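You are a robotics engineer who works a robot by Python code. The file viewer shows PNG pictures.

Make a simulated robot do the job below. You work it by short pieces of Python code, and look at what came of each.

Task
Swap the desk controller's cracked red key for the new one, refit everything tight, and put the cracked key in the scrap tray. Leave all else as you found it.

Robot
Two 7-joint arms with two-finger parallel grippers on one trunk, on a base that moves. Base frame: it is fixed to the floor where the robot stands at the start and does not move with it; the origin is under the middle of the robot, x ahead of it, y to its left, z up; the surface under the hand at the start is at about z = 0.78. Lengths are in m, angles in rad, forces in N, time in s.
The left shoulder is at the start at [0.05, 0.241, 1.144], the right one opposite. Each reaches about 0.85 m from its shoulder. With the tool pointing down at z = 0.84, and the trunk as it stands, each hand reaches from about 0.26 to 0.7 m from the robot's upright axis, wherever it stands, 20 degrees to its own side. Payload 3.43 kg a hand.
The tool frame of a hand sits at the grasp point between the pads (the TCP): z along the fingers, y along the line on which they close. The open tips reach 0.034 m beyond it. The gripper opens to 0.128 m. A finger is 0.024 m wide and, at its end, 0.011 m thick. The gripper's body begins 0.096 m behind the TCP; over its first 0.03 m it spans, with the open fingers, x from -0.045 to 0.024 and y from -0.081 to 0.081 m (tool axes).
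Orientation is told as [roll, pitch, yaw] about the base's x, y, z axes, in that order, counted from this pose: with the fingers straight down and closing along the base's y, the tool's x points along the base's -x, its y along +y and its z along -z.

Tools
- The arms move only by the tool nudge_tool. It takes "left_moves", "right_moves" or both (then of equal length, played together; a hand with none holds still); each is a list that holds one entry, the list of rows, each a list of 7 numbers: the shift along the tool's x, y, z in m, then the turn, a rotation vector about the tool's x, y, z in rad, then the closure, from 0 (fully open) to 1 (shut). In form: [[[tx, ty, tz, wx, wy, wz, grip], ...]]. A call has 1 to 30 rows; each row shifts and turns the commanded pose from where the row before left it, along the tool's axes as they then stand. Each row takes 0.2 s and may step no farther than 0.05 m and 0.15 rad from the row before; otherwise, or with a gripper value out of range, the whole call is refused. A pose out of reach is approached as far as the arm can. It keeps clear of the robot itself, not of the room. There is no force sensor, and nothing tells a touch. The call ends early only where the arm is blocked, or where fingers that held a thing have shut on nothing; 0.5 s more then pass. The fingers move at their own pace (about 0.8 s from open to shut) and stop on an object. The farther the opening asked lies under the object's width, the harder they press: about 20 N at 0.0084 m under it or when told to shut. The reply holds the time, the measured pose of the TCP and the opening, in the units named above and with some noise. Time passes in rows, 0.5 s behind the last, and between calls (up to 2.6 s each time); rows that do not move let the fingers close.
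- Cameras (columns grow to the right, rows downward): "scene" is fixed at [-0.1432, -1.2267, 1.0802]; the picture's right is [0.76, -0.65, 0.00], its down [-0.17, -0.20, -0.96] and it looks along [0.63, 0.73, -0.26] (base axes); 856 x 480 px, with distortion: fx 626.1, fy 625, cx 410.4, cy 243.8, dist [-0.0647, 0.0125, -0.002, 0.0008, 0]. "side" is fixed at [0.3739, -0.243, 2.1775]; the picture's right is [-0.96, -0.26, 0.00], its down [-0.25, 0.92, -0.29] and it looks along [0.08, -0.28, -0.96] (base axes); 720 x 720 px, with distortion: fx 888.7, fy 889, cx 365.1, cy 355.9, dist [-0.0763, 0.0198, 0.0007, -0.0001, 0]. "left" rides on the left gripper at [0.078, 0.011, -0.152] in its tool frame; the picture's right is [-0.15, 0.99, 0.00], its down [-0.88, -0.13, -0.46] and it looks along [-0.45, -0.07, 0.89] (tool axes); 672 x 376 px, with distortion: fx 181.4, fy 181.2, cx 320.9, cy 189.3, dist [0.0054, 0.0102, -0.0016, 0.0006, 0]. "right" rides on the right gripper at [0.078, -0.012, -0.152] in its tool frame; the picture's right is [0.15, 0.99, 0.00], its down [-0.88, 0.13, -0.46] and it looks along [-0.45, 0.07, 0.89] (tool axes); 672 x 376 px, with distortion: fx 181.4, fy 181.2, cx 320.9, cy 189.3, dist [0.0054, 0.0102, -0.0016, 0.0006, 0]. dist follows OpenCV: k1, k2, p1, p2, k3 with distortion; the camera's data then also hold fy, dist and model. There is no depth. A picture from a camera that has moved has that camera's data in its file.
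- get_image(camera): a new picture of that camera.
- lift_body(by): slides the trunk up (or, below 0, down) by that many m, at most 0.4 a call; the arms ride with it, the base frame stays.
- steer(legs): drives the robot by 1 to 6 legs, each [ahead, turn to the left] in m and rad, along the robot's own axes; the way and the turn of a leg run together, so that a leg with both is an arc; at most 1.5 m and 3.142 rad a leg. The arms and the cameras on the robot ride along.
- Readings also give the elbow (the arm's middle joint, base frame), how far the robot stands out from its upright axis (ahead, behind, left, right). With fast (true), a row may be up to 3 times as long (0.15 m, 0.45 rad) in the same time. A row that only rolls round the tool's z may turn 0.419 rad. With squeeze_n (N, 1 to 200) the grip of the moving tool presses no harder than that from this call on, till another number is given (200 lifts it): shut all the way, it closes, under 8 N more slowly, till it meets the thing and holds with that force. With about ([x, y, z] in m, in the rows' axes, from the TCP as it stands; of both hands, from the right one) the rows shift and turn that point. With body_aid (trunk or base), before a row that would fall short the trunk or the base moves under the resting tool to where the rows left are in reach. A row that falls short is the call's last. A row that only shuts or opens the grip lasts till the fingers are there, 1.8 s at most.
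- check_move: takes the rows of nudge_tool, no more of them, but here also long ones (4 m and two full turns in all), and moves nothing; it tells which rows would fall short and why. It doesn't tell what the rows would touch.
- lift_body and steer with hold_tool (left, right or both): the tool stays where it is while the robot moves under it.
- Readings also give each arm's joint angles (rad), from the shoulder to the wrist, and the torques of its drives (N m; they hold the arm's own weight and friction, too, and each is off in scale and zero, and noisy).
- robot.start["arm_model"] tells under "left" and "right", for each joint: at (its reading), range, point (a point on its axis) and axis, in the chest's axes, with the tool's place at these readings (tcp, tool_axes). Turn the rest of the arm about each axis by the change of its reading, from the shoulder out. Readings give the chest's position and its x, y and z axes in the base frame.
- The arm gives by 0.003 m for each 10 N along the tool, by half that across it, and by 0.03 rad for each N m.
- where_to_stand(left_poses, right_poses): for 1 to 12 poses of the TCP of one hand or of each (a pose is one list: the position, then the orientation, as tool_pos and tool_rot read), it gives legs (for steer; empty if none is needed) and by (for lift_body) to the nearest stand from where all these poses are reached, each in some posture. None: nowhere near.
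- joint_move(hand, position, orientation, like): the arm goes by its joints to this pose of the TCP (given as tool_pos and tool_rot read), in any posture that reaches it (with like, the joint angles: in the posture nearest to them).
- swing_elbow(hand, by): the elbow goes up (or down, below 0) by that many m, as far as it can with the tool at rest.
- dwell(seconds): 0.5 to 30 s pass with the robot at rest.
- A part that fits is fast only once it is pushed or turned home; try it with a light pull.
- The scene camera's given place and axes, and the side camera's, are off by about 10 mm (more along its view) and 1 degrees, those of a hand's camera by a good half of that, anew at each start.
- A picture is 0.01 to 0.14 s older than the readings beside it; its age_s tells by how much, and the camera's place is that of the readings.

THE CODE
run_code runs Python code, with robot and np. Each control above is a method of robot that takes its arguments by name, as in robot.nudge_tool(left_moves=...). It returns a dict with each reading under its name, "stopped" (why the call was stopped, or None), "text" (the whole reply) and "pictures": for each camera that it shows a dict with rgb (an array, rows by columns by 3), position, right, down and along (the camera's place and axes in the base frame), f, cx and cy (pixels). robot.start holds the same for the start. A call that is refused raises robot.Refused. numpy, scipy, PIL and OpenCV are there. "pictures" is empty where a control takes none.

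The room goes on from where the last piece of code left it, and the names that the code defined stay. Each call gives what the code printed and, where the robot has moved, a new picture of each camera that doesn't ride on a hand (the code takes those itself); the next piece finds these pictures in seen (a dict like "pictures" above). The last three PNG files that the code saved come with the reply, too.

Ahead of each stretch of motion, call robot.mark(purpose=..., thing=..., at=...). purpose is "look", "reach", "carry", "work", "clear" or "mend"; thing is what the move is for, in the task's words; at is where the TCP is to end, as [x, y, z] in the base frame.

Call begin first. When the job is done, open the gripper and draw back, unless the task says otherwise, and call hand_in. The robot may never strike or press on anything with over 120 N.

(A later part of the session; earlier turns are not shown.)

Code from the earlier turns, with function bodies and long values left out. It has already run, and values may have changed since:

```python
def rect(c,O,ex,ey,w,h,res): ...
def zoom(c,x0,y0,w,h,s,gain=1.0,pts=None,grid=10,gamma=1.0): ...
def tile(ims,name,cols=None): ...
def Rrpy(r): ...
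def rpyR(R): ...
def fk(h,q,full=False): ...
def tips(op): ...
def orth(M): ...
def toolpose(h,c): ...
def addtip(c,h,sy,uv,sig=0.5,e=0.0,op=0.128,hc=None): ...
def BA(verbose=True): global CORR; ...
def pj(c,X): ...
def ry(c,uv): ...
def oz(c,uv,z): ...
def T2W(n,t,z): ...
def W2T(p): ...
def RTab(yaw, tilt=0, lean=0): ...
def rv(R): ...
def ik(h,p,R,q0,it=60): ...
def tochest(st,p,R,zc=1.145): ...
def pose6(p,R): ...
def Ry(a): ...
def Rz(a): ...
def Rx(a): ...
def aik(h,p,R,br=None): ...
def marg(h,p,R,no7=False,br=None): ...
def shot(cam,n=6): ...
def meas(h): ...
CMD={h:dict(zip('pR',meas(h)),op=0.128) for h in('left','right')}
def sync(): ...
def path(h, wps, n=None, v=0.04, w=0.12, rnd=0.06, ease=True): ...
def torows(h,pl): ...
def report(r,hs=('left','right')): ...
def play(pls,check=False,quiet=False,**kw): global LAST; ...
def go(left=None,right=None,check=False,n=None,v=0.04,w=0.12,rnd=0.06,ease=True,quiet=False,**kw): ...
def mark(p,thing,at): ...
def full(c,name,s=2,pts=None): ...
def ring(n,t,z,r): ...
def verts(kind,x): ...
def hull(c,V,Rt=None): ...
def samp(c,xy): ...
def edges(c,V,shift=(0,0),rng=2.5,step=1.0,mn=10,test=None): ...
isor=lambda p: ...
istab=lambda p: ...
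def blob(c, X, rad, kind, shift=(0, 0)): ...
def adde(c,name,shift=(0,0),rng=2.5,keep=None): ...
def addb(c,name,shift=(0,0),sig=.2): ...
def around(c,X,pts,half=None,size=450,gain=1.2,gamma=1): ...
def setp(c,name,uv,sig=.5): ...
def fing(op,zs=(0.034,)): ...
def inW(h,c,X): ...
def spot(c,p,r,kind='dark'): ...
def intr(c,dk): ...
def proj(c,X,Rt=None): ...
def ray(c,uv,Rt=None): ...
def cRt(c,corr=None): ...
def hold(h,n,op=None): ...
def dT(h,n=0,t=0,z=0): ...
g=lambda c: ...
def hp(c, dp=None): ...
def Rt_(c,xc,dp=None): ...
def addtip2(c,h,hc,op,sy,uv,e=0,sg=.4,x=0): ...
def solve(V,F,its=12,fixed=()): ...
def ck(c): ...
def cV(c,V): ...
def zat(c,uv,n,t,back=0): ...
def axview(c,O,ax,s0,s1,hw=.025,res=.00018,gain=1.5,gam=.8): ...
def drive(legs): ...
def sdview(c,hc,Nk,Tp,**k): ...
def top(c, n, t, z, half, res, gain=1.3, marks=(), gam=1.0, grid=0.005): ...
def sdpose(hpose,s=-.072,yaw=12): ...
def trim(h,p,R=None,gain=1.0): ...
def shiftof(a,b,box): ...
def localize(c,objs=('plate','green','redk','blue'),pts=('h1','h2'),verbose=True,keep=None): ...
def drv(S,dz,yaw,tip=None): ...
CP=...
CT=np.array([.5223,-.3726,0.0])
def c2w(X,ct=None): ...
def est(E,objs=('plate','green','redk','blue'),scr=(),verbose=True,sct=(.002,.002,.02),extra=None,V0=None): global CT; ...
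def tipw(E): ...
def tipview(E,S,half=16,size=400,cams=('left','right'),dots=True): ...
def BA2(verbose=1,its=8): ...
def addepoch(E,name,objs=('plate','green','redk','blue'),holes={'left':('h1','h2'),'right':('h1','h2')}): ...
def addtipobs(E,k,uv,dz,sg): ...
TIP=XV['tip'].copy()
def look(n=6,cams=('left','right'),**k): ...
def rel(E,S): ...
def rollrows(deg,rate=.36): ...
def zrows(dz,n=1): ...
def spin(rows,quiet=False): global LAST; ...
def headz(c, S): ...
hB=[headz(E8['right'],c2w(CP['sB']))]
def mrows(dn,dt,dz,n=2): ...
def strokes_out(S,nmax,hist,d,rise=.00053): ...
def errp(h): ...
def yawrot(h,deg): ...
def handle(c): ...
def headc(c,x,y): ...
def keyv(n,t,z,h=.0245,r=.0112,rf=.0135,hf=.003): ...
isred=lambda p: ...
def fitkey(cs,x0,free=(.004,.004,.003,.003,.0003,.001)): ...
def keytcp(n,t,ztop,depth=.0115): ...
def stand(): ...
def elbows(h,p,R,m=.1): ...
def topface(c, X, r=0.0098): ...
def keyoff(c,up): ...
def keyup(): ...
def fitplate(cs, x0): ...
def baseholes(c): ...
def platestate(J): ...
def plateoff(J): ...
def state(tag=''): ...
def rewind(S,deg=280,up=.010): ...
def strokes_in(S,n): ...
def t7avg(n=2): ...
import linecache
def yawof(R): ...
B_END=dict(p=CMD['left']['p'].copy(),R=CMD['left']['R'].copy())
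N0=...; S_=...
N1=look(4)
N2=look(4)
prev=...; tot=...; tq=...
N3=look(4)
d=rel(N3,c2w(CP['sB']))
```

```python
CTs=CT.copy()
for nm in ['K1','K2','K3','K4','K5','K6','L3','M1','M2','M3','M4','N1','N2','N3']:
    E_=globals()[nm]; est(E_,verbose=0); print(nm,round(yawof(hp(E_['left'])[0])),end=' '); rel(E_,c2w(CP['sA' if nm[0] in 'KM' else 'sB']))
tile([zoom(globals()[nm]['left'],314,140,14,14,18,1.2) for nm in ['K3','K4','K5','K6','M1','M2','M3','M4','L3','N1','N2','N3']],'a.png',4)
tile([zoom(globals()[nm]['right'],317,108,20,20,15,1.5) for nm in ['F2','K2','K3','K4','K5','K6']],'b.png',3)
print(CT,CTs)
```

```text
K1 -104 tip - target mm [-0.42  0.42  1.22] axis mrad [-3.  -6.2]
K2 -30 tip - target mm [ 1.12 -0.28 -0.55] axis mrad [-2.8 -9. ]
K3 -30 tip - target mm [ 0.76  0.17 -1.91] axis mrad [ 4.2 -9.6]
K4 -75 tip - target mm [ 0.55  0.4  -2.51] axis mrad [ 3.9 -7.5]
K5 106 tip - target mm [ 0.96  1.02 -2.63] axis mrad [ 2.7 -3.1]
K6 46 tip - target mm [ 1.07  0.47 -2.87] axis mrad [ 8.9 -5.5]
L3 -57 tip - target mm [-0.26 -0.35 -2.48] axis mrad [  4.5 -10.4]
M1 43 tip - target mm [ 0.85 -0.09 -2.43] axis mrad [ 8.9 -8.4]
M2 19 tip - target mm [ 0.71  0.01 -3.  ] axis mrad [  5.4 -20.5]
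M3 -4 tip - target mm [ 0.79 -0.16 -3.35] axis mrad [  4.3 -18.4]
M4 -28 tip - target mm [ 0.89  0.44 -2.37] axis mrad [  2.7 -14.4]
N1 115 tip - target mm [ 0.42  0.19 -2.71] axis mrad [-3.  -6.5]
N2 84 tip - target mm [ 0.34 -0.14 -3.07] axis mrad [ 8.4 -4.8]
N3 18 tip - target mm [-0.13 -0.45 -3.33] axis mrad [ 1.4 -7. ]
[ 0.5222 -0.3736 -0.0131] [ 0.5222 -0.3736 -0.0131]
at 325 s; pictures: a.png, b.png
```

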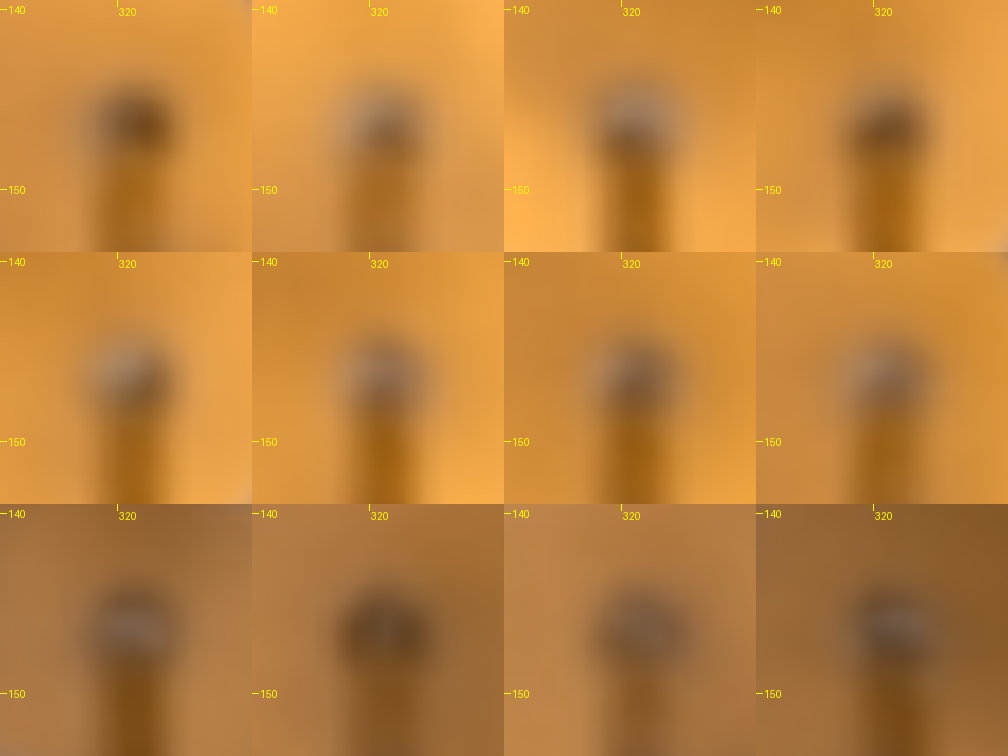

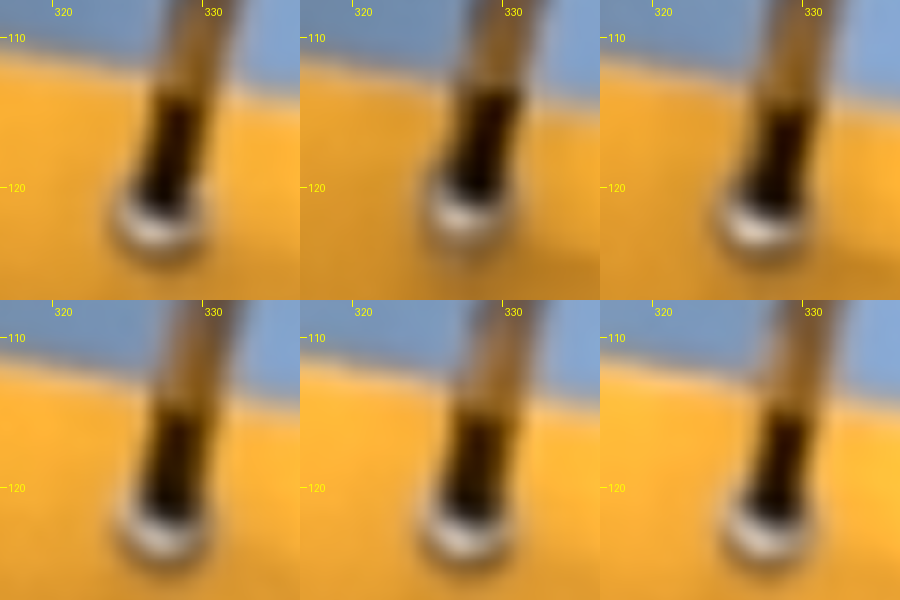

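```python
est(N3,verbose=0)
mark('mend','far screw of the cover plate',c2w(CP['sA'])+[0,0,.185])
spin(zrows(.017,2),quiet=True)
N4=look(4); SA=c2w(CP['sA'])
RA3=yawrot('left',150-yawof(CMD['left']['R'])); dy=150-yawof(CMD['left']['R']); print(dy)
tA=SA+T2W(.0008,.003,.0035)
R1=yawrot('left',.12*dy); R2=yawrot('left',.9*dy)
L=[(dT('left',0,.008,.031),R1,None),(tA+T2W(0,-.008,.036)-R2@TIP,R2,None),(tA-RA3@TIP,RA3,None)]
pl=path('left',L,v=.025,w=.14,rnd=.03); pl+=pl[-1:]
print([tuple(map(float,W2T(p+R@TIP)[1:].round(3))) for p,R,o in pl])
r=play({'left':pl},check=True)
if 'every row' in r['text']:
    play({'left':pl})
    O0=look(); d=rel(O0,c2w(CP['sA'])); S_=c2w(CP['sA']); tile(tipview(O0,S_,cams=('left',))+tipview(O0,S_,cams=('left',),dots=False)+tipview(O0,c2w(CP['sB']),cams=('right',),dots=False),'a.png',3)
    print('head B',headz(O0['right'],c2w(CP['sB'])))
```

```text
CT [ 0.5232 -0.3716 -0.0048] {'left': array([ 0.8,  0.5, -0.1, -0.9,  0.5,  0.1]), 'right': array([ 0.1, -0.2,  0.4,  0.6, -0.6, -0.6])}
133.0000000000002
[(-0.458, 0.823), (-0.454, 0.837), (-0.447, 0.847), (-0.435, 0.847), (-0.422, 0.848), (-0.41, 0.848), (-0.397, 0.848), (-0.385, 0.849), (-0.372, 0.849), (-0.36, 0.849), (-0.347, 0.85), (-0.335, 0.85), (-0.322, 0.851), (-0.31, 0.851), (-0.297, 0.851), (-0.287, 0.844), (-0.283, 0.825), (-0.281, 0.816), (-0.281, 0.816)]
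19 rows: every row is in reach
t 330.1 stopped None chest [0.0463, -0.4041, 1.1439]
left T [ 0.5218 -0.2843  0.9956] err mm [-1.78 -2.71  3.64] mrad [-5.4  2.5  6.4] open 0.029
   q [2.267, 0.457, -2.058, 1.986, -1.031, 1.227, 0.75] tq [12.56, -1.3, 5.94, -2.91, -0.08, -0.01, 0.06]
CT [ 0.5209 -0.3744  0.0026] {'left': array([ 0.6, -0.4, -0.6,  0.8,  0.1, -0.7]), 'right': array([-0.8, -0.5,  0.6, -0.9, -0.7, -0.2])}
tip - target mm [2.35 2.45 6.37] axis mrad [-2.2 -5. ]
head B 0.19999999999995022
at 330 s; pictures: scene, side, a.png
```

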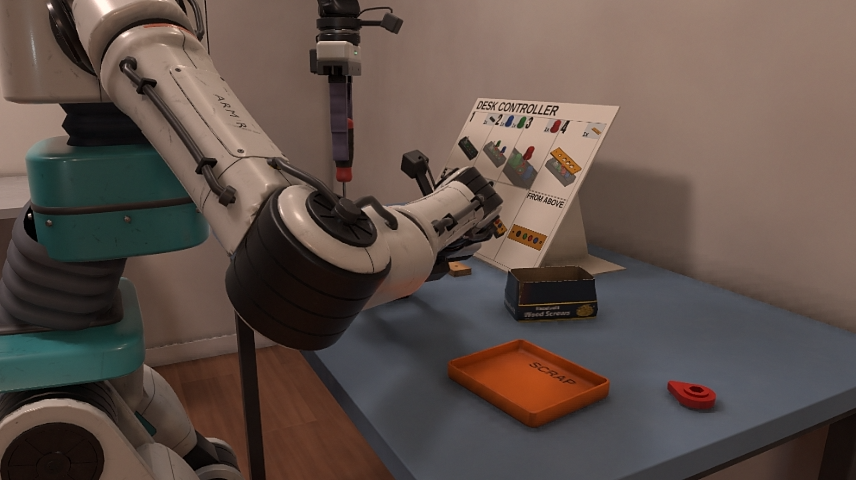

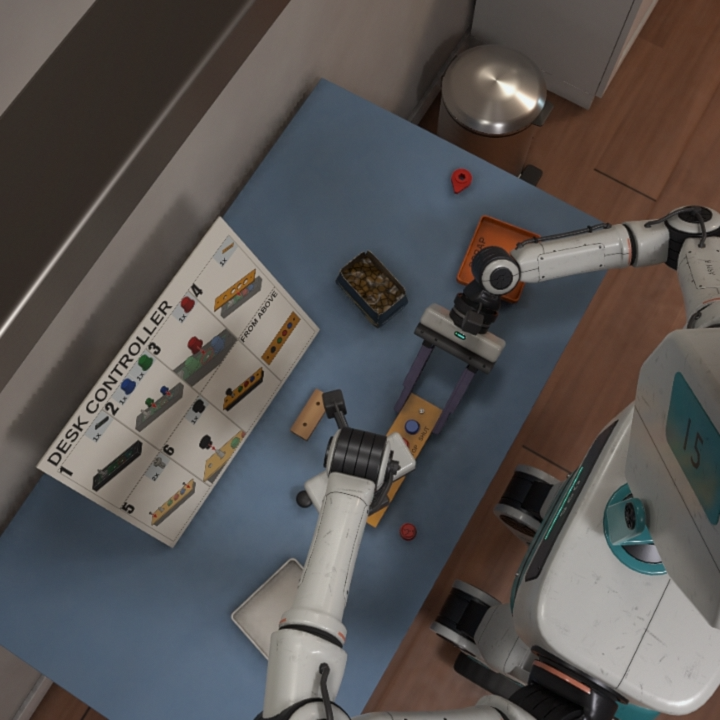

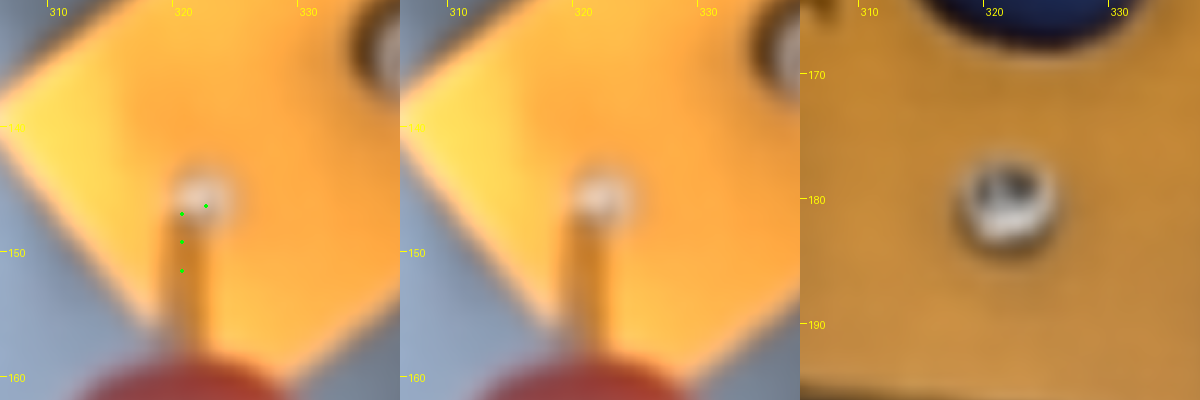

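```python
mark('work','far screw of the cover plate',c2w(CP['sA'])+[0,0,.1735])
spin(mrows(-.0019,-.0022,-.0105,3),quiet=True)
O1=look(4); d=rel(O1,c2w(CP['sA'])); state('in')
if d[2]<-.0012 and np.hypot(d[0]-.0007,d[1]-.0003)<.0013:
    spin(zrows(-.006,2)+zrows(0)+rollrows(-20,.2),quiet=True); tot=20; z,tq=state('20'); prev=tq
    while tq>-.44 and tot<50:
        spin(rollrows(-10,.2),quiet=True); tot+=10; z,tq=state(str(tot))
        if tq>prev+.1: break
        prev=tq
O2=look(4); d=rel(O2,c2w(CP['sA'])); print(LAST['left_joint torques'])
tile(tipview(O1,S_,cams=('left',),dots=False)+tipview(O2,S_,cams=('left',),dots=False),'a.png',2)
```

```text
CT [ 0.521  -0.3743  0.0043] {'left': array([-0.3, -0.7, -0.4,  0.9, -0.7, -0. ]), 'right': array([-0.5, -0.2,  0.6, -0.6, -0.4, -0.2])}
tip - target mm [ 0.49  0.48 -3.21] axis mrad [-1.4 -7.6]
in seat z 0.9853 err 3.8 twist 3.7 tq1,3,7 12.05 5.14 0.15 open 0.029 q7 0.766
20 seat z 0.9859 err 10.4 twist 20.6 tq1,3,7 7.96 3.62 -0.62 open 0.0292 q7 0.463
CT [ 0.5202 -0.3741 -0.0014] {'left': array([ 0.8, -0.1,  0.9,  0.4,  0.5, -0.5]), 'right': array([-0.3, -0.4, -0.6, -0.2, -0.3,  0.1])}
tip - target mm [ 2.2  -0.3  -3.07] axis mrad [  1.2 -10.6]
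[7.96, -2.87, 3.62, -0.24, -0.26, 0.1, -0.62]
at 333 s; pictures: scene, side, a.png
```

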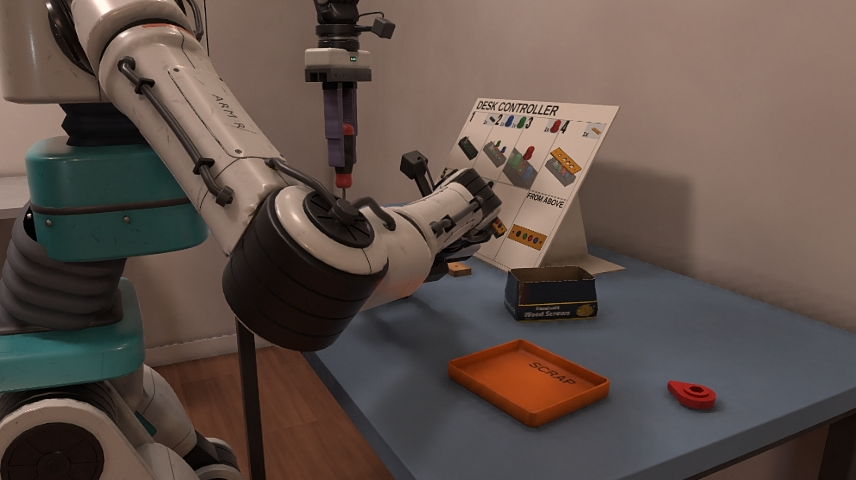

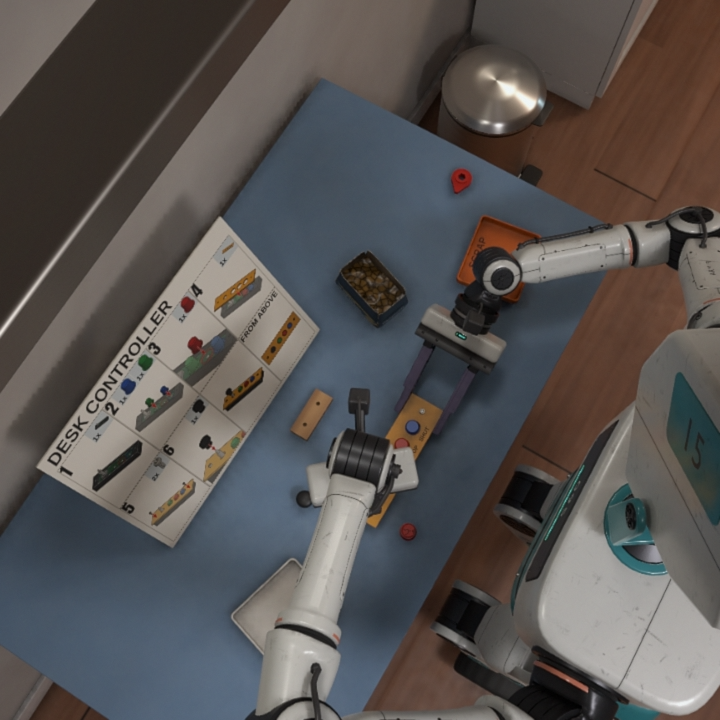

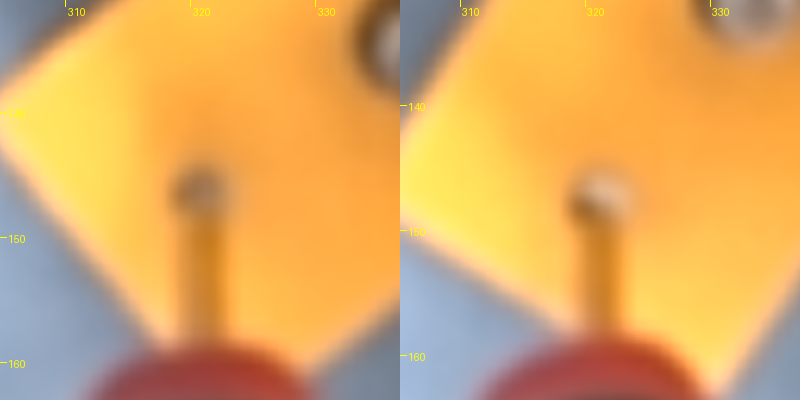

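```python
def headz2(c,S):
    o=cRt(c)[1]; u=(o-S)*[1,1,0]; u/=np.linalg.norm(u); w=np.cross([0,0,1],u)
    zs=np.arange(-.008,.016,.00002); X=S+.004*u+zs[:,None,None]*np.array([0,0,1.])+np.linspace(-.001,.001,5)[None,:,None]*w
    I=samp(c,pj(c,X.reshape(-1,3)).reshape(len(zs),5,2)).mean(1); f=(I[:,0]-I[:,2])/(I[:,0]+I[:,2]+5)
    th=(f[:75].mean()+f.min())/2; return zs[np.argmax(f<th)]*1000
def headc(c,S):
    # centroid of the grey head, in mm of height
    p=pj(c,S[None])[0]; xs=np.arange(-5.5,5.51,.25); G=np.stack(np.meshgrid(xs,xs),-1); I=samp(c,G+p); f=(I[...,0]-I[...,2])/(I[...,0]+I[...,2]+5)
    rr=np.hypot(G[...,0],G[...,1]); bg=np.median(f[(rr>4.8)&(rr<5.5)]); wgt=np.clip((bg-f)/bg*1.4-.15,0,1)*(rr<4.8); cc=(G*wgt[...,None]).sum((0,1))/wgt.sum()
    k=(pj(c,(S+[0,0,.001])[None])[0]-p)[1]; return round(cc[1]/k,2),round(cc[0],2)
for nm in ['E0','E1','E2','E6','E8','L0','L1','M0','M1','M2','M3','M4','N0','N4','O0','O1','O2']:
    E_=globals()[nm]; est(E_,verbose=0); S=c2w(CP['sB']); print(nm,round(headz2(E_['right'],S),2),headc(E_['right'],S),W2T(cRt(E_['right'])[1]-S).round(3))
for nm,s in (('E3','sB'),('E4','sB'),('E5','sB'),('F2','sA'),('O1','sA'),('O2','sA')):
    E_=globals()[nm]; est(E_,verbose=0); print(nm,end=' '); rel(E_,c2w(CP[s]))
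tile([zoom(globals()[nm]['right'],311,168,20,20,15,1.5) for nm in ['E1','E2','E6','M0','N4','O0']],'a.png',3)
tile([zoom(E_['left'],300,156,42,72,7,2.8) for E_ in(O0,O1,O2)],'b.png',3)
```

```text
E0 -0.3 (np.float64(0.57), np.float64(-0.15)) [-0.015 -0.103  0.168]
E1 -0.56 (np.float64(0.13), np.float64(0.34)) [-0.013 -0.102  0.17 ]
E2 -0.28 (np.float64(0.18), np.float64(0.13)) [-0.014 -0.102  0.169]
E6 0.16 (np.float64(0.27), np.float64(-0.03)) [-0.014 -0.102  0.17 ]
E8 1.38 (np.float64(1.69), np.float64(0.18)) [-0.014 -0.102  0.169]
L0 2.9 (np.float64(3.51), np.float64(0.24)) [-0.011 -0.101  0.168]
L1 2.92 (np.float64(3.59), np.float64(0.11)) [-0.011 -0.102  0.169]
M0 0.28 (np.float64(0.62), np.float64(0.21)) [-0.012 -0.103  0.168]
M1 0.22 (np.float64(0.42), np.float64(0.24)) [-0.012 -0.103  0.168]
M2 0.3 (np.float64(0.4), np.float64(0.28)) [-0.012 -0.103  0.168]
M3 0.34 (np.float64(0.53), np.float64(0.37)) [-0.012 -0.102  0.168]
M4 0.42 (np.float64(0.64), np.float64(0.39)) [-0.012 -0.103  0.168]
N0 0.42 (np.float64(1.18), np.float64(0.22)) [-0.012 -0.103  0.168]
N4 5.06 (np.float64(3.72), np.float64(0.49)) [-0.014 -0.105  0.173]
O0 0.2 (np.float64(0.33), np.float64(0.26)) [-0.013 -0.102  0.168]
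O1 0.56 (np.float64(0.67), np.float64(0.28)) [-0.013 -0.102  0.168]
O2 0.12 (np.float64(0.49), np.float64(0.25)) [-0.013 -0.103  0.168]
E3 tip - target mm [ 0.12 -0.17 -2.15] axis mrad [ 9.2 -3.7]
E4 tip - target mm [ 0.44 -0.78 -1.88] axis mrad [ 5.4 -9.3]
E5 tip - target mm [ 0.22 -0.27 -1.72] axis mrad [ 8.2 -7.6]
F2 tip - target mm [ 0.06 -0.05 -1.81] axis mrad [-7.4 -7.5]
O1 tip - target mm [ 0.48  0.47 -3.23] axis mrad [-1.4 -7.6]
O2 tip - target mm [ 2.19 -0.3  -3.08] axis mrad [  1.2 -10.5]
at 333 s; pictures: a.png, b.png
```

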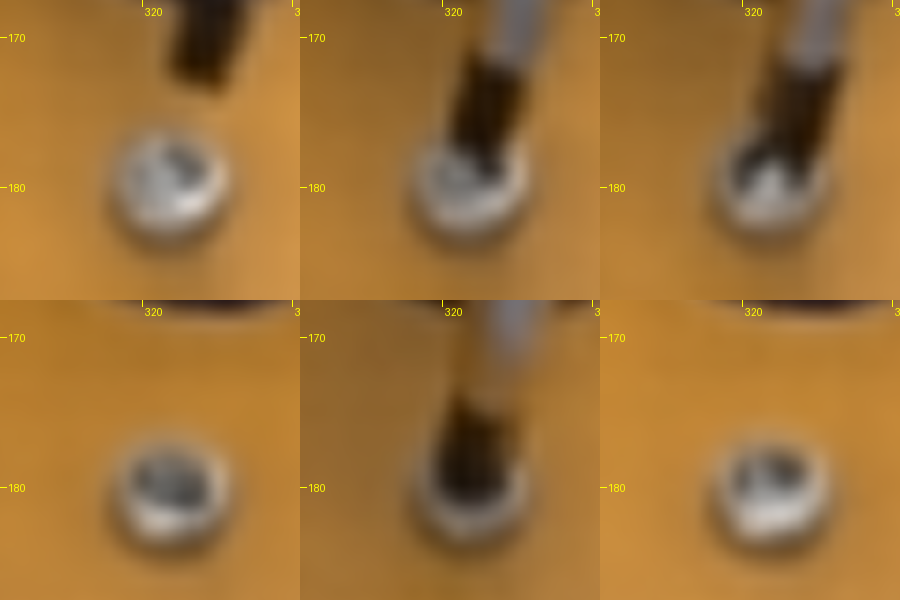

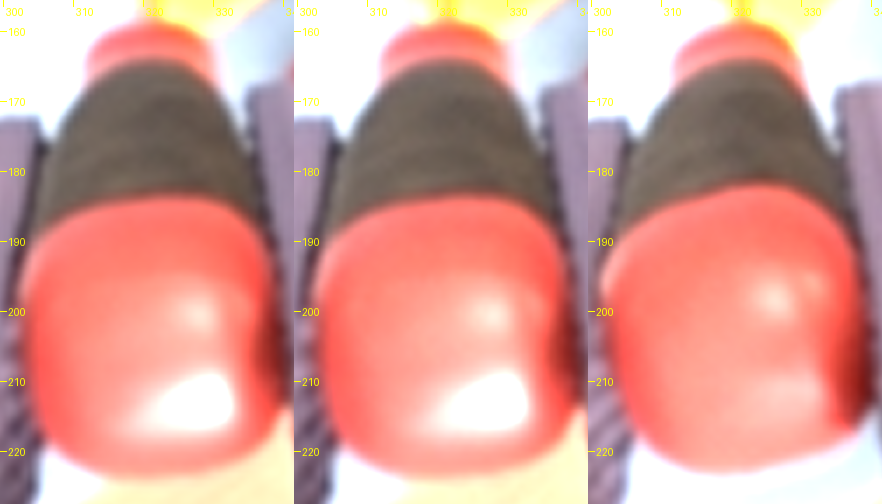

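```python
print(np.round(hB,2))
for nm in ['E2','E3','E4','E5','E7','EB','L1','L2','L3','N1','N2','N3']:
    E_=globals()[nm]; est(E_,verbose=0); S=c2w(CP['sB']); c=E_['right']
    # height of the black/bright border on the shaft, seen from the right hand
    print(nm,round(headz2(c,S),2),end=' '); rel(E_,S)
ims=[]
for nm in ['E3','E4','E5','E7','L2','L3','N1','N3']:
    E_=globals()[nm]; est(E_,verbose=0); S=c2w(CP['sB']); ims.append(around(E_['right'],[S],pj(E_['right'],S+np.array([[0,0,z] for z in(0,.007,.008)])),10,300,1.6))
tile(ims,'a.png',4)
tile([zoom(globals()[nm]['left'],300,176,42,52,6,2.0) for nm in ['E3','E4','F2','K6','M3','M4','N3','O2']],'b.png',4)
est(O2,verbose=0)
```

```text
[1.4 1.5 2.4 2.7 3.  2.7]
E2 -0.3 tip - target mm [ 0.16 -1.25  4.49] axis mrad [ 7.1 -2.9]
E3 -0.42 tip - target mm [ 0.12 -0.17 -2.17] axis mrad [ 9.2 -3.7]
E4 -0.88 tip - target mm [ 0.4  -0.78 -1.88] axis mrad [ 5.4 -9.3]
E5 -0.02 tip - target mm [ 0.22 -0.26 -1.72] axis mrad [ 8.2 -7.6]
E7 1.28 tip - target mm [ 0.57 -0.33 -1.07] axis mrad [ 3.2 -8.6]
EB 2.62 tip - target mm [1.2  0.7  8.51] axis mrad [ 3.2 -6.8]
L1 2.92 tip - target mm [-0.62  0.44  7.88] axis mrad [ 4.3 -6.3]
L2 2.8 tip - target mm [-0.87 -0.02  0.79] axis mrad [ 4.2 -3.4]
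L3 0.1 tip - target mm [-0.27 -0.36 -2.46] axis mrad [  4.5 -10.4]
N1 0.4 tip - target mm [ 0.41  0.18 -2.7 ] axis mrad [-3.  -6.5]
N2 0.02 tip - target mm [ 0.33 -0.14 -3.07] axis mrad [ 8.3 -4.8]
N3 0.08 tip - target mm [-0.12 -0.45 -3.34] axis mrad [ 1.4 -7.1]
at 333 s; pictures: a.png, b.png
```

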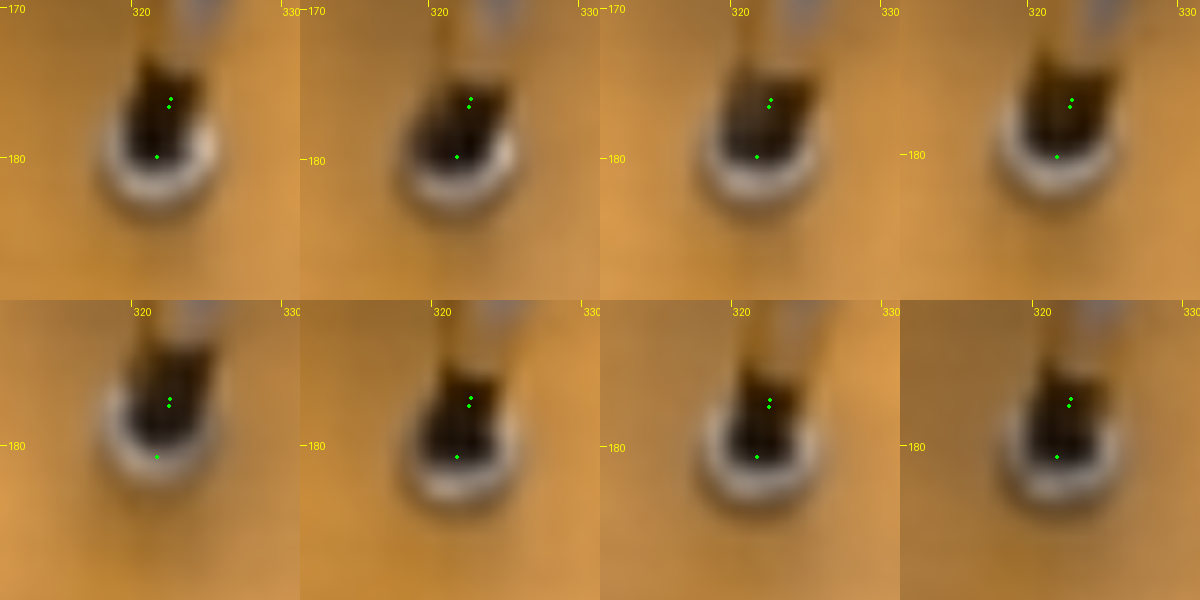

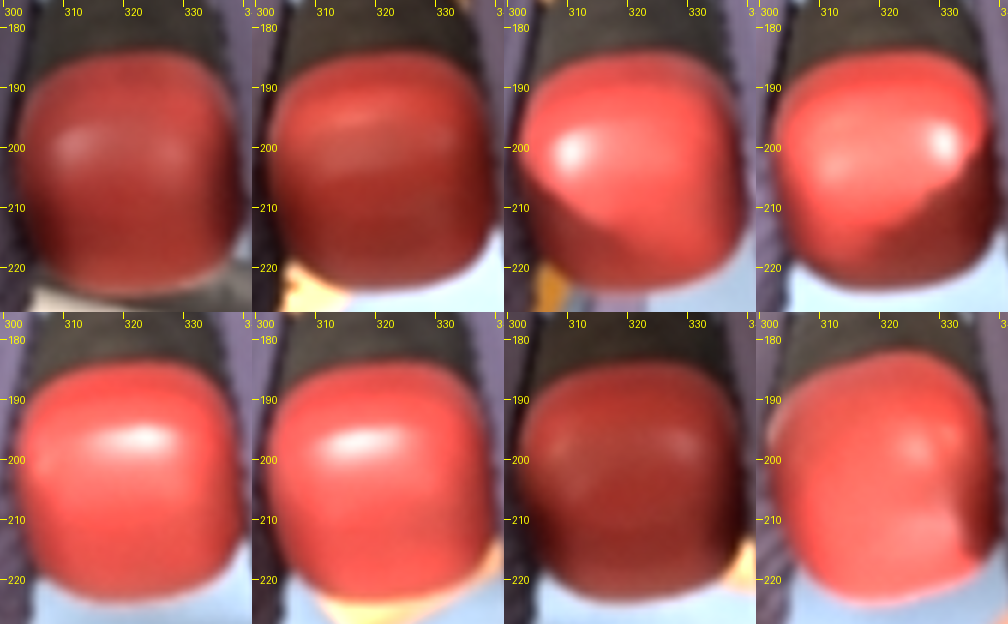

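```python
mark('clear','screwdriver',dT('left',0,0,.02))
spin(zrows(.02,2),quiet=True); state('free')
O3=look(6); rel(O3,c2w(CP['sA'])); print(handle(O3['left']))
tile([zoom(E_['left'],295,138,52,90,7,1.8) for E_ in(O0,O2,O3)],'b.png',3)
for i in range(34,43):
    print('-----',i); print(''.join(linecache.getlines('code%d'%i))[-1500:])
```

```text
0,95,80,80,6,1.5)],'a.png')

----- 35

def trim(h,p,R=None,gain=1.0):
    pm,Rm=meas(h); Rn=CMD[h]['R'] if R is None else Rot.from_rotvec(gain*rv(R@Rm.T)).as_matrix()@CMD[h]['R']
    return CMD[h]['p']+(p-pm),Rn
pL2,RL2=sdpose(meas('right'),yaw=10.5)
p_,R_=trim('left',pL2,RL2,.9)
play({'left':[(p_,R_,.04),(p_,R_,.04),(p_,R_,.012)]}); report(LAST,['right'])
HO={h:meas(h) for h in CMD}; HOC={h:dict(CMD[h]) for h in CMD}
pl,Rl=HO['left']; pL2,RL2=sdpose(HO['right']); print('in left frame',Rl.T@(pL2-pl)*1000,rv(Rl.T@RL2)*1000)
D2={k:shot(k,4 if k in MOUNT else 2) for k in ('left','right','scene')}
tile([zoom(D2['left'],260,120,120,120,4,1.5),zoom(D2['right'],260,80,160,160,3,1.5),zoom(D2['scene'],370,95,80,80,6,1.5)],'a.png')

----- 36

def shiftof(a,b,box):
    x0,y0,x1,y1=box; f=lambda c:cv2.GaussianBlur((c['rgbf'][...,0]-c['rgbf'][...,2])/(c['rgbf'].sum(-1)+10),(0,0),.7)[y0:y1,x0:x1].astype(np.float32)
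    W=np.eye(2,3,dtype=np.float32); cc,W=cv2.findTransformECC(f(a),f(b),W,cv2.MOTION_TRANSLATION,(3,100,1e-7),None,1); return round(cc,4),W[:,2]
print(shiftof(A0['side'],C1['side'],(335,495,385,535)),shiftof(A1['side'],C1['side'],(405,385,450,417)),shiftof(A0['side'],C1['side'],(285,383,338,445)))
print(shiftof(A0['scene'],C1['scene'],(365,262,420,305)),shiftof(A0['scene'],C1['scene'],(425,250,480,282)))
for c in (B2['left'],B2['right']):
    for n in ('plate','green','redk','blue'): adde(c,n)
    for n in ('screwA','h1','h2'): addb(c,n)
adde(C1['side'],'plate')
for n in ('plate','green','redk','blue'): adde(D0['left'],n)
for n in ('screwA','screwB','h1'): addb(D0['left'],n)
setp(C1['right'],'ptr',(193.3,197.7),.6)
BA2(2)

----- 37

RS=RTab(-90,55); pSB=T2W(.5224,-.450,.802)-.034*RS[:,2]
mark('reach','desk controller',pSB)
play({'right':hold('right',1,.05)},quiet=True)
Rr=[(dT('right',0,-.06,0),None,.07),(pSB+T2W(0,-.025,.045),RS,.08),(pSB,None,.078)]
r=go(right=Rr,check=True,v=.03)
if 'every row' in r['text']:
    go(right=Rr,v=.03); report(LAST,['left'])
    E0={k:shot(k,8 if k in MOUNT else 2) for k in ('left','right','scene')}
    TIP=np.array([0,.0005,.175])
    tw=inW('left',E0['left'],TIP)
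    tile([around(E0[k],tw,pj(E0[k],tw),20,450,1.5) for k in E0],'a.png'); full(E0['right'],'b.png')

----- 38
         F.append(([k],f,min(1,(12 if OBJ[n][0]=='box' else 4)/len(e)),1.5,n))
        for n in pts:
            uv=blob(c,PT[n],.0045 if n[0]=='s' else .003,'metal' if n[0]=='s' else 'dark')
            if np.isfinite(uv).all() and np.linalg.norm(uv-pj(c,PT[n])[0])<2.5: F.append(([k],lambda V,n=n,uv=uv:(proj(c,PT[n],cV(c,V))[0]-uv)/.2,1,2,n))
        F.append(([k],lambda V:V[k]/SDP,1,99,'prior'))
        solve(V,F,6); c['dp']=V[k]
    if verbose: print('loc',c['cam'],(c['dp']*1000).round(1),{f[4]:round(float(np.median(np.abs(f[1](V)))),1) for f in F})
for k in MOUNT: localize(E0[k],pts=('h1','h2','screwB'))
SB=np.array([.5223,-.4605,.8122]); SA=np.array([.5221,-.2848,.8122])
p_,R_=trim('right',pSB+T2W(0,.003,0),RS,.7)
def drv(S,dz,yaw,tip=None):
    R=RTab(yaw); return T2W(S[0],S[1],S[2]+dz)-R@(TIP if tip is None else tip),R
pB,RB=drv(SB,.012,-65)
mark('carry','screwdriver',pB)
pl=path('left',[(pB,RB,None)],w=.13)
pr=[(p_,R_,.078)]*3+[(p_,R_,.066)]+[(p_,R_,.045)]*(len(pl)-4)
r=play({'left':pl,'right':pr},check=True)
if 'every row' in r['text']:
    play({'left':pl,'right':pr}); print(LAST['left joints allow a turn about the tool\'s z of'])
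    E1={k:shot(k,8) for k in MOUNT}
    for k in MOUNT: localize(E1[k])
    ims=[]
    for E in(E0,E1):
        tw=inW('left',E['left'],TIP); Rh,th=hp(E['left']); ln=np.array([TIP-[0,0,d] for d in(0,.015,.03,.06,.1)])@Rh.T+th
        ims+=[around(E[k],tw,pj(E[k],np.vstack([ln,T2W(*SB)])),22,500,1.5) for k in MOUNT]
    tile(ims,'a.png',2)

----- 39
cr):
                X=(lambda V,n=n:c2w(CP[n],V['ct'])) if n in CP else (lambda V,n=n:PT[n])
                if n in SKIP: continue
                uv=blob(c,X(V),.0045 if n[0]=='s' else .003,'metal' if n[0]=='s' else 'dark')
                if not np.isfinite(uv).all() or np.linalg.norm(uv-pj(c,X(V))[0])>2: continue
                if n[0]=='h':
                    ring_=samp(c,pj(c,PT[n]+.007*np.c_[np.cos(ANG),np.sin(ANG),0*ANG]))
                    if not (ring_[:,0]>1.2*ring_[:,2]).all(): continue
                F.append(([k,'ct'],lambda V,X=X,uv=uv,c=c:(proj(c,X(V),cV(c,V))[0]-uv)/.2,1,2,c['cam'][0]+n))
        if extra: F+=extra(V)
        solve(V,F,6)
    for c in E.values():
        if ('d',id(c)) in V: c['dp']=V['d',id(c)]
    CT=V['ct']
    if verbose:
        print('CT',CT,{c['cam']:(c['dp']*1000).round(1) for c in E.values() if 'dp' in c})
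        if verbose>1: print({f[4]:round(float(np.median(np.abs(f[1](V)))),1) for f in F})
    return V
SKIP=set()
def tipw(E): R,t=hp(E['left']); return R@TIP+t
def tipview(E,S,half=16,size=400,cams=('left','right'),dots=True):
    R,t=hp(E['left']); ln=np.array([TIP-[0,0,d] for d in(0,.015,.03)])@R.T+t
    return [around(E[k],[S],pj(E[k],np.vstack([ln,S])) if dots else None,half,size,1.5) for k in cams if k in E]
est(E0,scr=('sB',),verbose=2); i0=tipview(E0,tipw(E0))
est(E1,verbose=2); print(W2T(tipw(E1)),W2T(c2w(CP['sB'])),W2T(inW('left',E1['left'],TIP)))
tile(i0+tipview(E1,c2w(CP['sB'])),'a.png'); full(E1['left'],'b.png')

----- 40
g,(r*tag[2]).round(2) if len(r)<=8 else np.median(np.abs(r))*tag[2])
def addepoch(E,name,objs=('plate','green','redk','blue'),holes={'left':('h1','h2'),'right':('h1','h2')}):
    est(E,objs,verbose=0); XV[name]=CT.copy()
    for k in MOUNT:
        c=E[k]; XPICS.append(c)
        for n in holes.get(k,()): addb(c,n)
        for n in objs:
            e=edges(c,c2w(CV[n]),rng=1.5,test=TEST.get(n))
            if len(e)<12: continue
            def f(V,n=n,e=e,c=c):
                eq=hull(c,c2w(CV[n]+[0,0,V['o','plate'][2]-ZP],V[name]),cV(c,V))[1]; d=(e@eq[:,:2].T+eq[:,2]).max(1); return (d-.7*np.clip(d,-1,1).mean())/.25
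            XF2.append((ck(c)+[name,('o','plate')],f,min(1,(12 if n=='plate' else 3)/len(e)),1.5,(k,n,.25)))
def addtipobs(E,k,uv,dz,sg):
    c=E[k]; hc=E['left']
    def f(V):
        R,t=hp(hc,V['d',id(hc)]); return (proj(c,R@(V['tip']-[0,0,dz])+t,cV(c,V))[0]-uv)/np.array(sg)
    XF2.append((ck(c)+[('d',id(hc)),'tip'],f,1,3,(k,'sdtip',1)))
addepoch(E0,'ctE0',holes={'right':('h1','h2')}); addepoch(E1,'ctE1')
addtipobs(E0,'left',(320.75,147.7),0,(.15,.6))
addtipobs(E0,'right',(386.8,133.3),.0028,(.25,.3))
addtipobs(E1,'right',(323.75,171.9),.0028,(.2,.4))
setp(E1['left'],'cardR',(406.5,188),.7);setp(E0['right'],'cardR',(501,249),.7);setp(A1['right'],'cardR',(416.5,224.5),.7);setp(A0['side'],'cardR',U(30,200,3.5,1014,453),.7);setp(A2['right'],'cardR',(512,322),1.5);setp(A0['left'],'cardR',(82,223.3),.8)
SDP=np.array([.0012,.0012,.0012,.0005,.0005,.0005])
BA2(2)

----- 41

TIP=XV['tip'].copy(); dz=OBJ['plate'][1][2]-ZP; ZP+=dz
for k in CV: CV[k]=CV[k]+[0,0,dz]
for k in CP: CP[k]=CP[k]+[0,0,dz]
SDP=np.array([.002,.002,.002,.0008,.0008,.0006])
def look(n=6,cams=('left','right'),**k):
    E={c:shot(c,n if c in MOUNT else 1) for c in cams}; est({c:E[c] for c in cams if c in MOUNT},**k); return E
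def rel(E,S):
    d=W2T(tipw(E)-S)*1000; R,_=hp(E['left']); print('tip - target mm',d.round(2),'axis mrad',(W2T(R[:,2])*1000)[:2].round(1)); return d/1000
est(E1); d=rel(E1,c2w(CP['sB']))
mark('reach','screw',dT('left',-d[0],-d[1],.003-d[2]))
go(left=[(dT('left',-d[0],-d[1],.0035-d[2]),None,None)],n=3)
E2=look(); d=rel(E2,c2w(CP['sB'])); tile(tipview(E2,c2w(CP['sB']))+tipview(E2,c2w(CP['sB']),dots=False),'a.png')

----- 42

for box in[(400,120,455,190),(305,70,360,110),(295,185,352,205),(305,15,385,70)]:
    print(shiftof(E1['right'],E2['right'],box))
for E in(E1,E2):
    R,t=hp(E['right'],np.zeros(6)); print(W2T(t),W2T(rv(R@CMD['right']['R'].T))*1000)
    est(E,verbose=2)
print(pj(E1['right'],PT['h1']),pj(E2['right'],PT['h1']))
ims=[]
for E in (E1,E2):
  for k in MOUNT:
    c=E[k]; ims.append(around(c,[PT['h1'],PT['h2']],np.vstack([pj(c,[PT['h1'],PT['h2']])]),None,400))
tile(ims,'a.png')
at 334 s; pictures: scene, side, b.png
```

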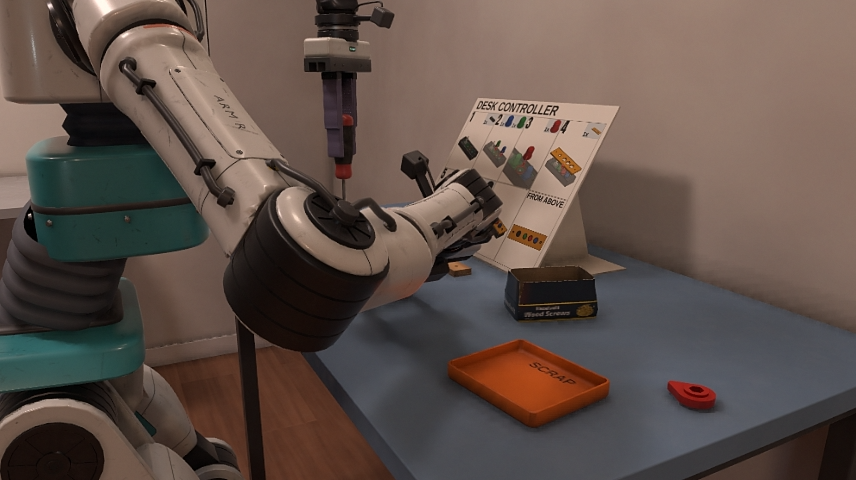

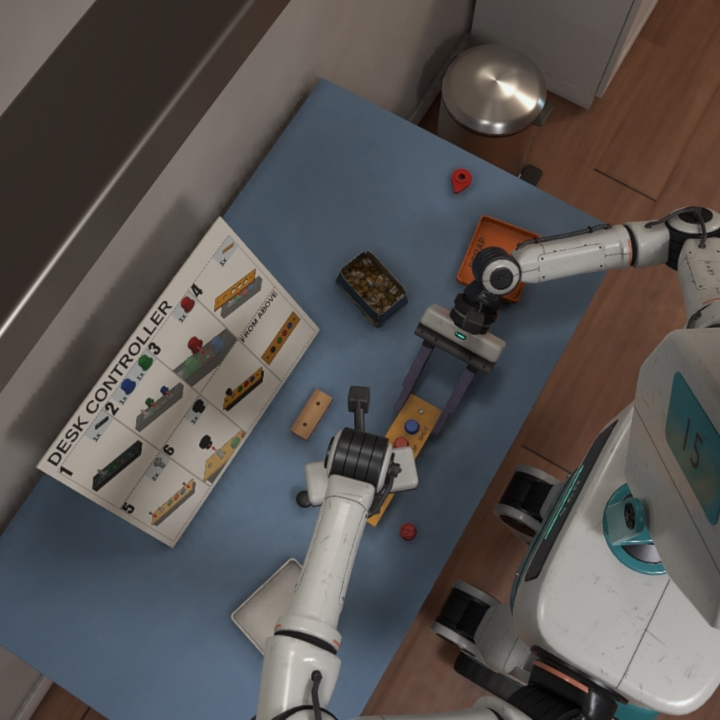

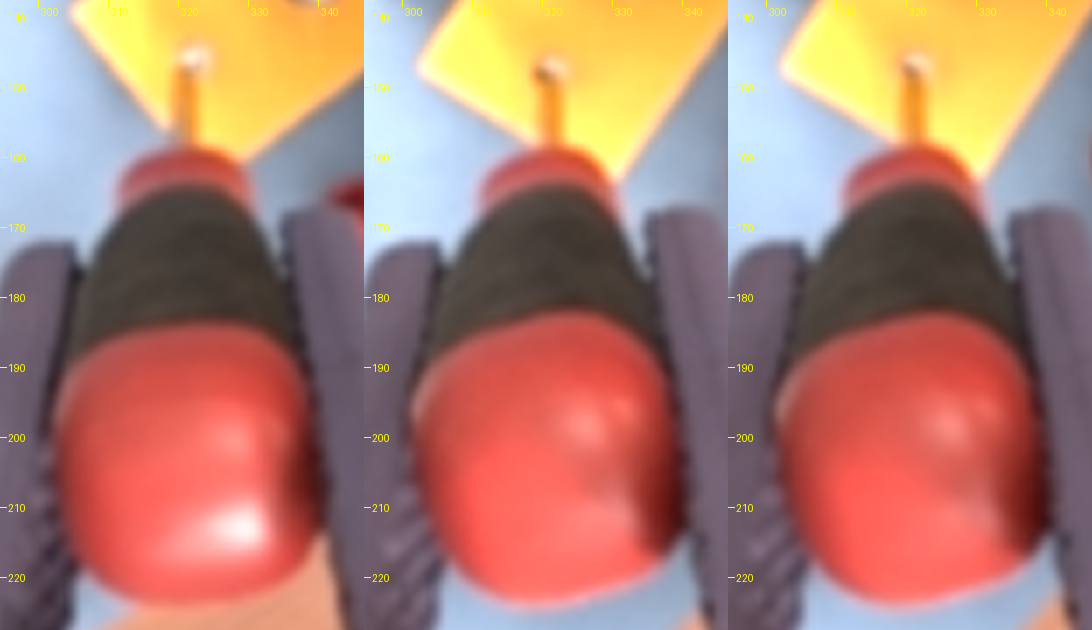

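```python
est(O2,verbose=0); d=rel(O2,c2w(CP['sA'])); Rh,_=hp(O2['left'])
TIP0=TIP.copy(); TIP=TIP+Rh.T@T2W(-(d[0]-.0007),-(d[1]-.00035),0)*.8; print(TIP0,TIP)
est(O3,verbose=0); SB=c2w(CP['sB'])
mark('reach','near screw of the cover plate',SB+[0,0,.185])
dy=104-yawof(CMD['left']['R']); RB3=yawrot('left',dy); print(dy)
tB=B_END['p']+B_END['R']@TIP0+T2W(.0010,.0002,.0125)
R1=yawrot('left',.1*dy); R2=yawrot('left',.9*dy)
L=[(dT('left',0,-.004,.031),R1,None),(tB+T2W(0,.02,.033)-R2@TIP,R2,None),(tB-RB3@TIP,RB3,None)]
pl=path('left',L,v=.025,w=.14,rnd=.03); pl+=pl[-1:]
print([tuple(map(float,W2T(p+R@TIP)[1:].round(3))) for p,R,o in pl])
r=play({'left':pl},check=True)
if 'every row' in r['text']:
    play({'left':pl})
    P0=look(); d=rel(P0,c2w(CP['sB'])); S_=c2w(CP['sB']); tile(tipview(P0,S_)+tipview(P0,S_,dots=False),'a.png',2)
```

```text
tip - target mm [ 2.2  -0.28 -3.04] axis mrad [  1.2 -10.6]
[ 0.0003 -0.0012  0.1763] [-0.0008 -0.0006  0.1763]
-26.0
[(-0.284, 0.829), (-0.288, 0.848), (-0.309, 0.85), (-0.332, 0.849), (-0.355, 0.849), (-0.378, 0.849), (-0.401, 0.848), (-0.424, 0.848), (-0.443, 0.841), (-0.454, 0.824), (-0.459, 0.815), (-0.459, 0.815)]
12 rows: every row is in reach
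t 336.8 stopped None chest [0.047, -0.403, 1.1442]
left T [ 0.5194 -0.4624  0.9942] err mm [-1.07 -2.01  3.2 ] mrad [-4.5 -1.1  1. ] open 0.0292
   q [2.089, -0.059, -1.834, 1.543, -1.028, 1.325, 0.129] tq [13.43, 2.84, 6.12, -2.63, -0.16, -0.03, 0.12]
CT [ 0.5209 -0.3726  0.0063] {'left': array([ 0.2, -0.3, -0. ,  0.2,  0.2,  0.1]), 'right': array([ 0.4, -0.9,  0. ,  1.1,  0.4,  1. ])}
tip - target mm [-1.25 -1.5   5.84] axis mrad [ 1.3 -4.3]
at 337 s; pictures: scene, side, a.png
```

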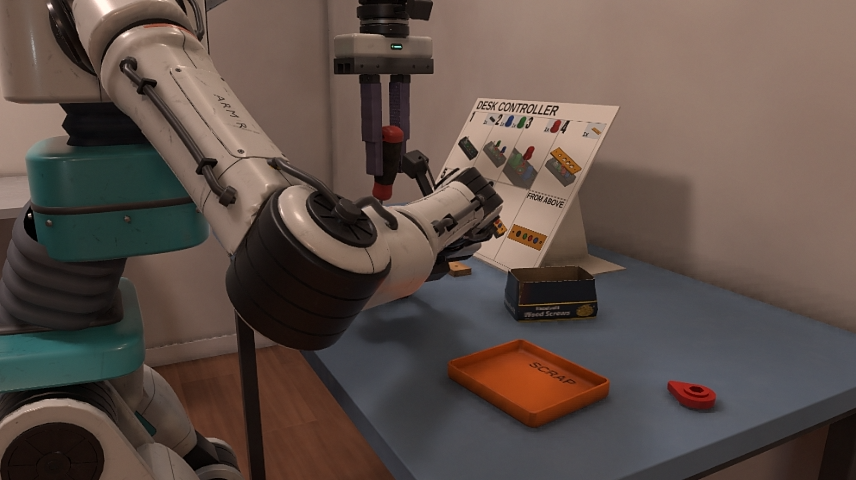

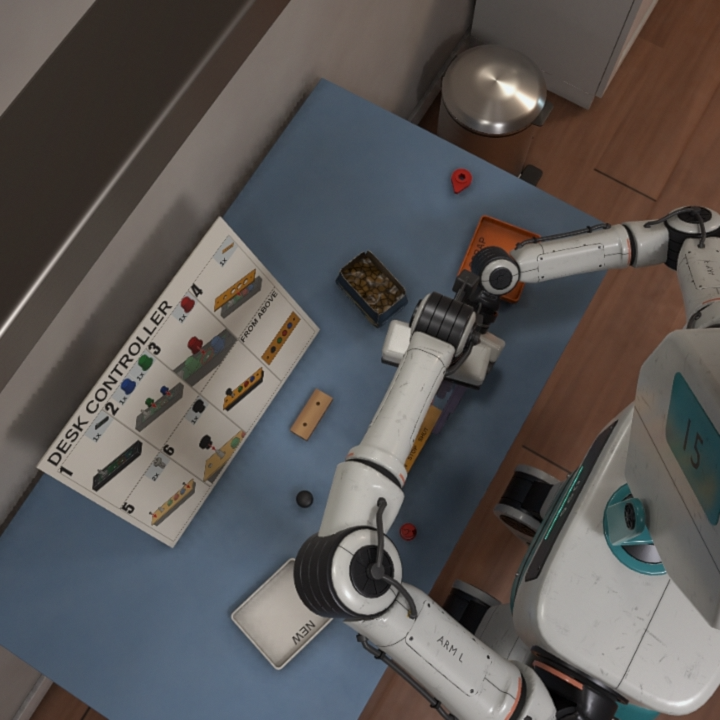

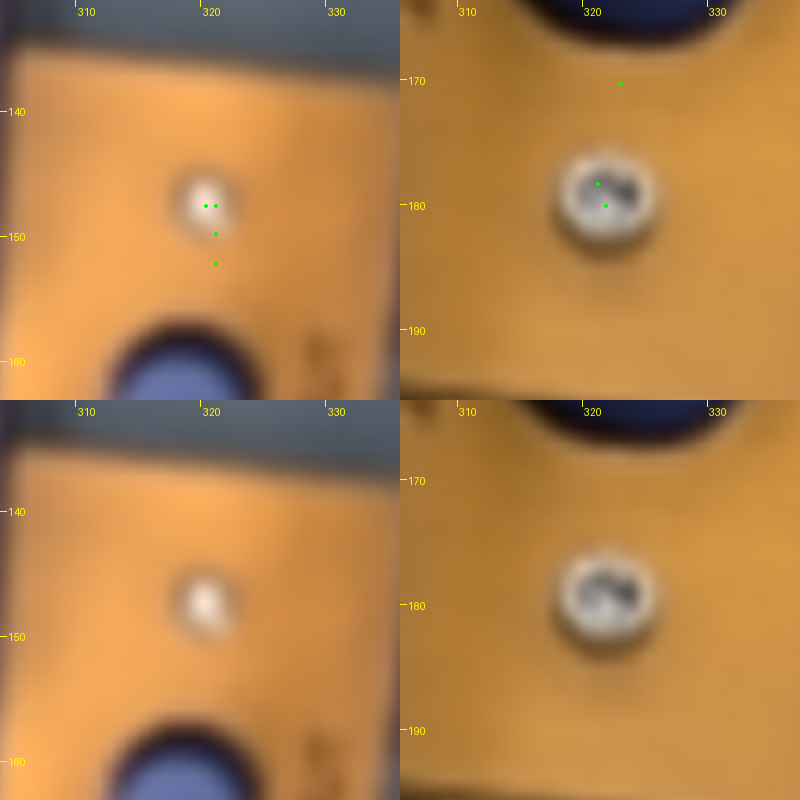

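```python
P0=look(12,cams=('left','right','scene'))
tile([zoom(P0['left'],250,110,150,150,4,1.6),zoom(P0['right'],260,40,150,150,4,1.6),zoom(P0['scene'],340,100,100,100,6,1.6)],'a.png',3)
full(P0['right'],'b.png')
ims=[]
for nm in ['L0','M0','N0','O0','O2','O3','P0']:
    E_=globals()[nm]; est(E_,verbose=0); S=c2w(CP['sB']); print(nm,round(headz2(E_['right'],S),2),CT); ims.append(zoom(E_['right'],308,160,28,40,8,1.4))
tile(ims,'c.png',7)
```

```text
CT [ 0.5209 -0.3726  0.0063] {'left': array([ 0.2, -0.3,  0. ,  0.3,  0.2,  0.1]), 'right': array([ 0.4, -0.8, -0.1,  1.1,  0.5,  1. ])}
L0 2.88 [ 0.5212 -0.3743 -0.0005]
M0 0.28 [ 0.5218 -0.374  -0.0006]
N0 0.42 [ 0.5204 -0.3734  0.0057]
O0 0.2 [ 0.5209 -0.3744  0.0027]
O2 0.1 [ 0.5202 -0.3741 -0.0015]
O3 -0.84 [ 0.5201 -0.3735  0.0069]
P0 1.04 [ 0.5209 -0.3726  0.0063]
at 337 s; pictures: a.png, b.png, c.png
```

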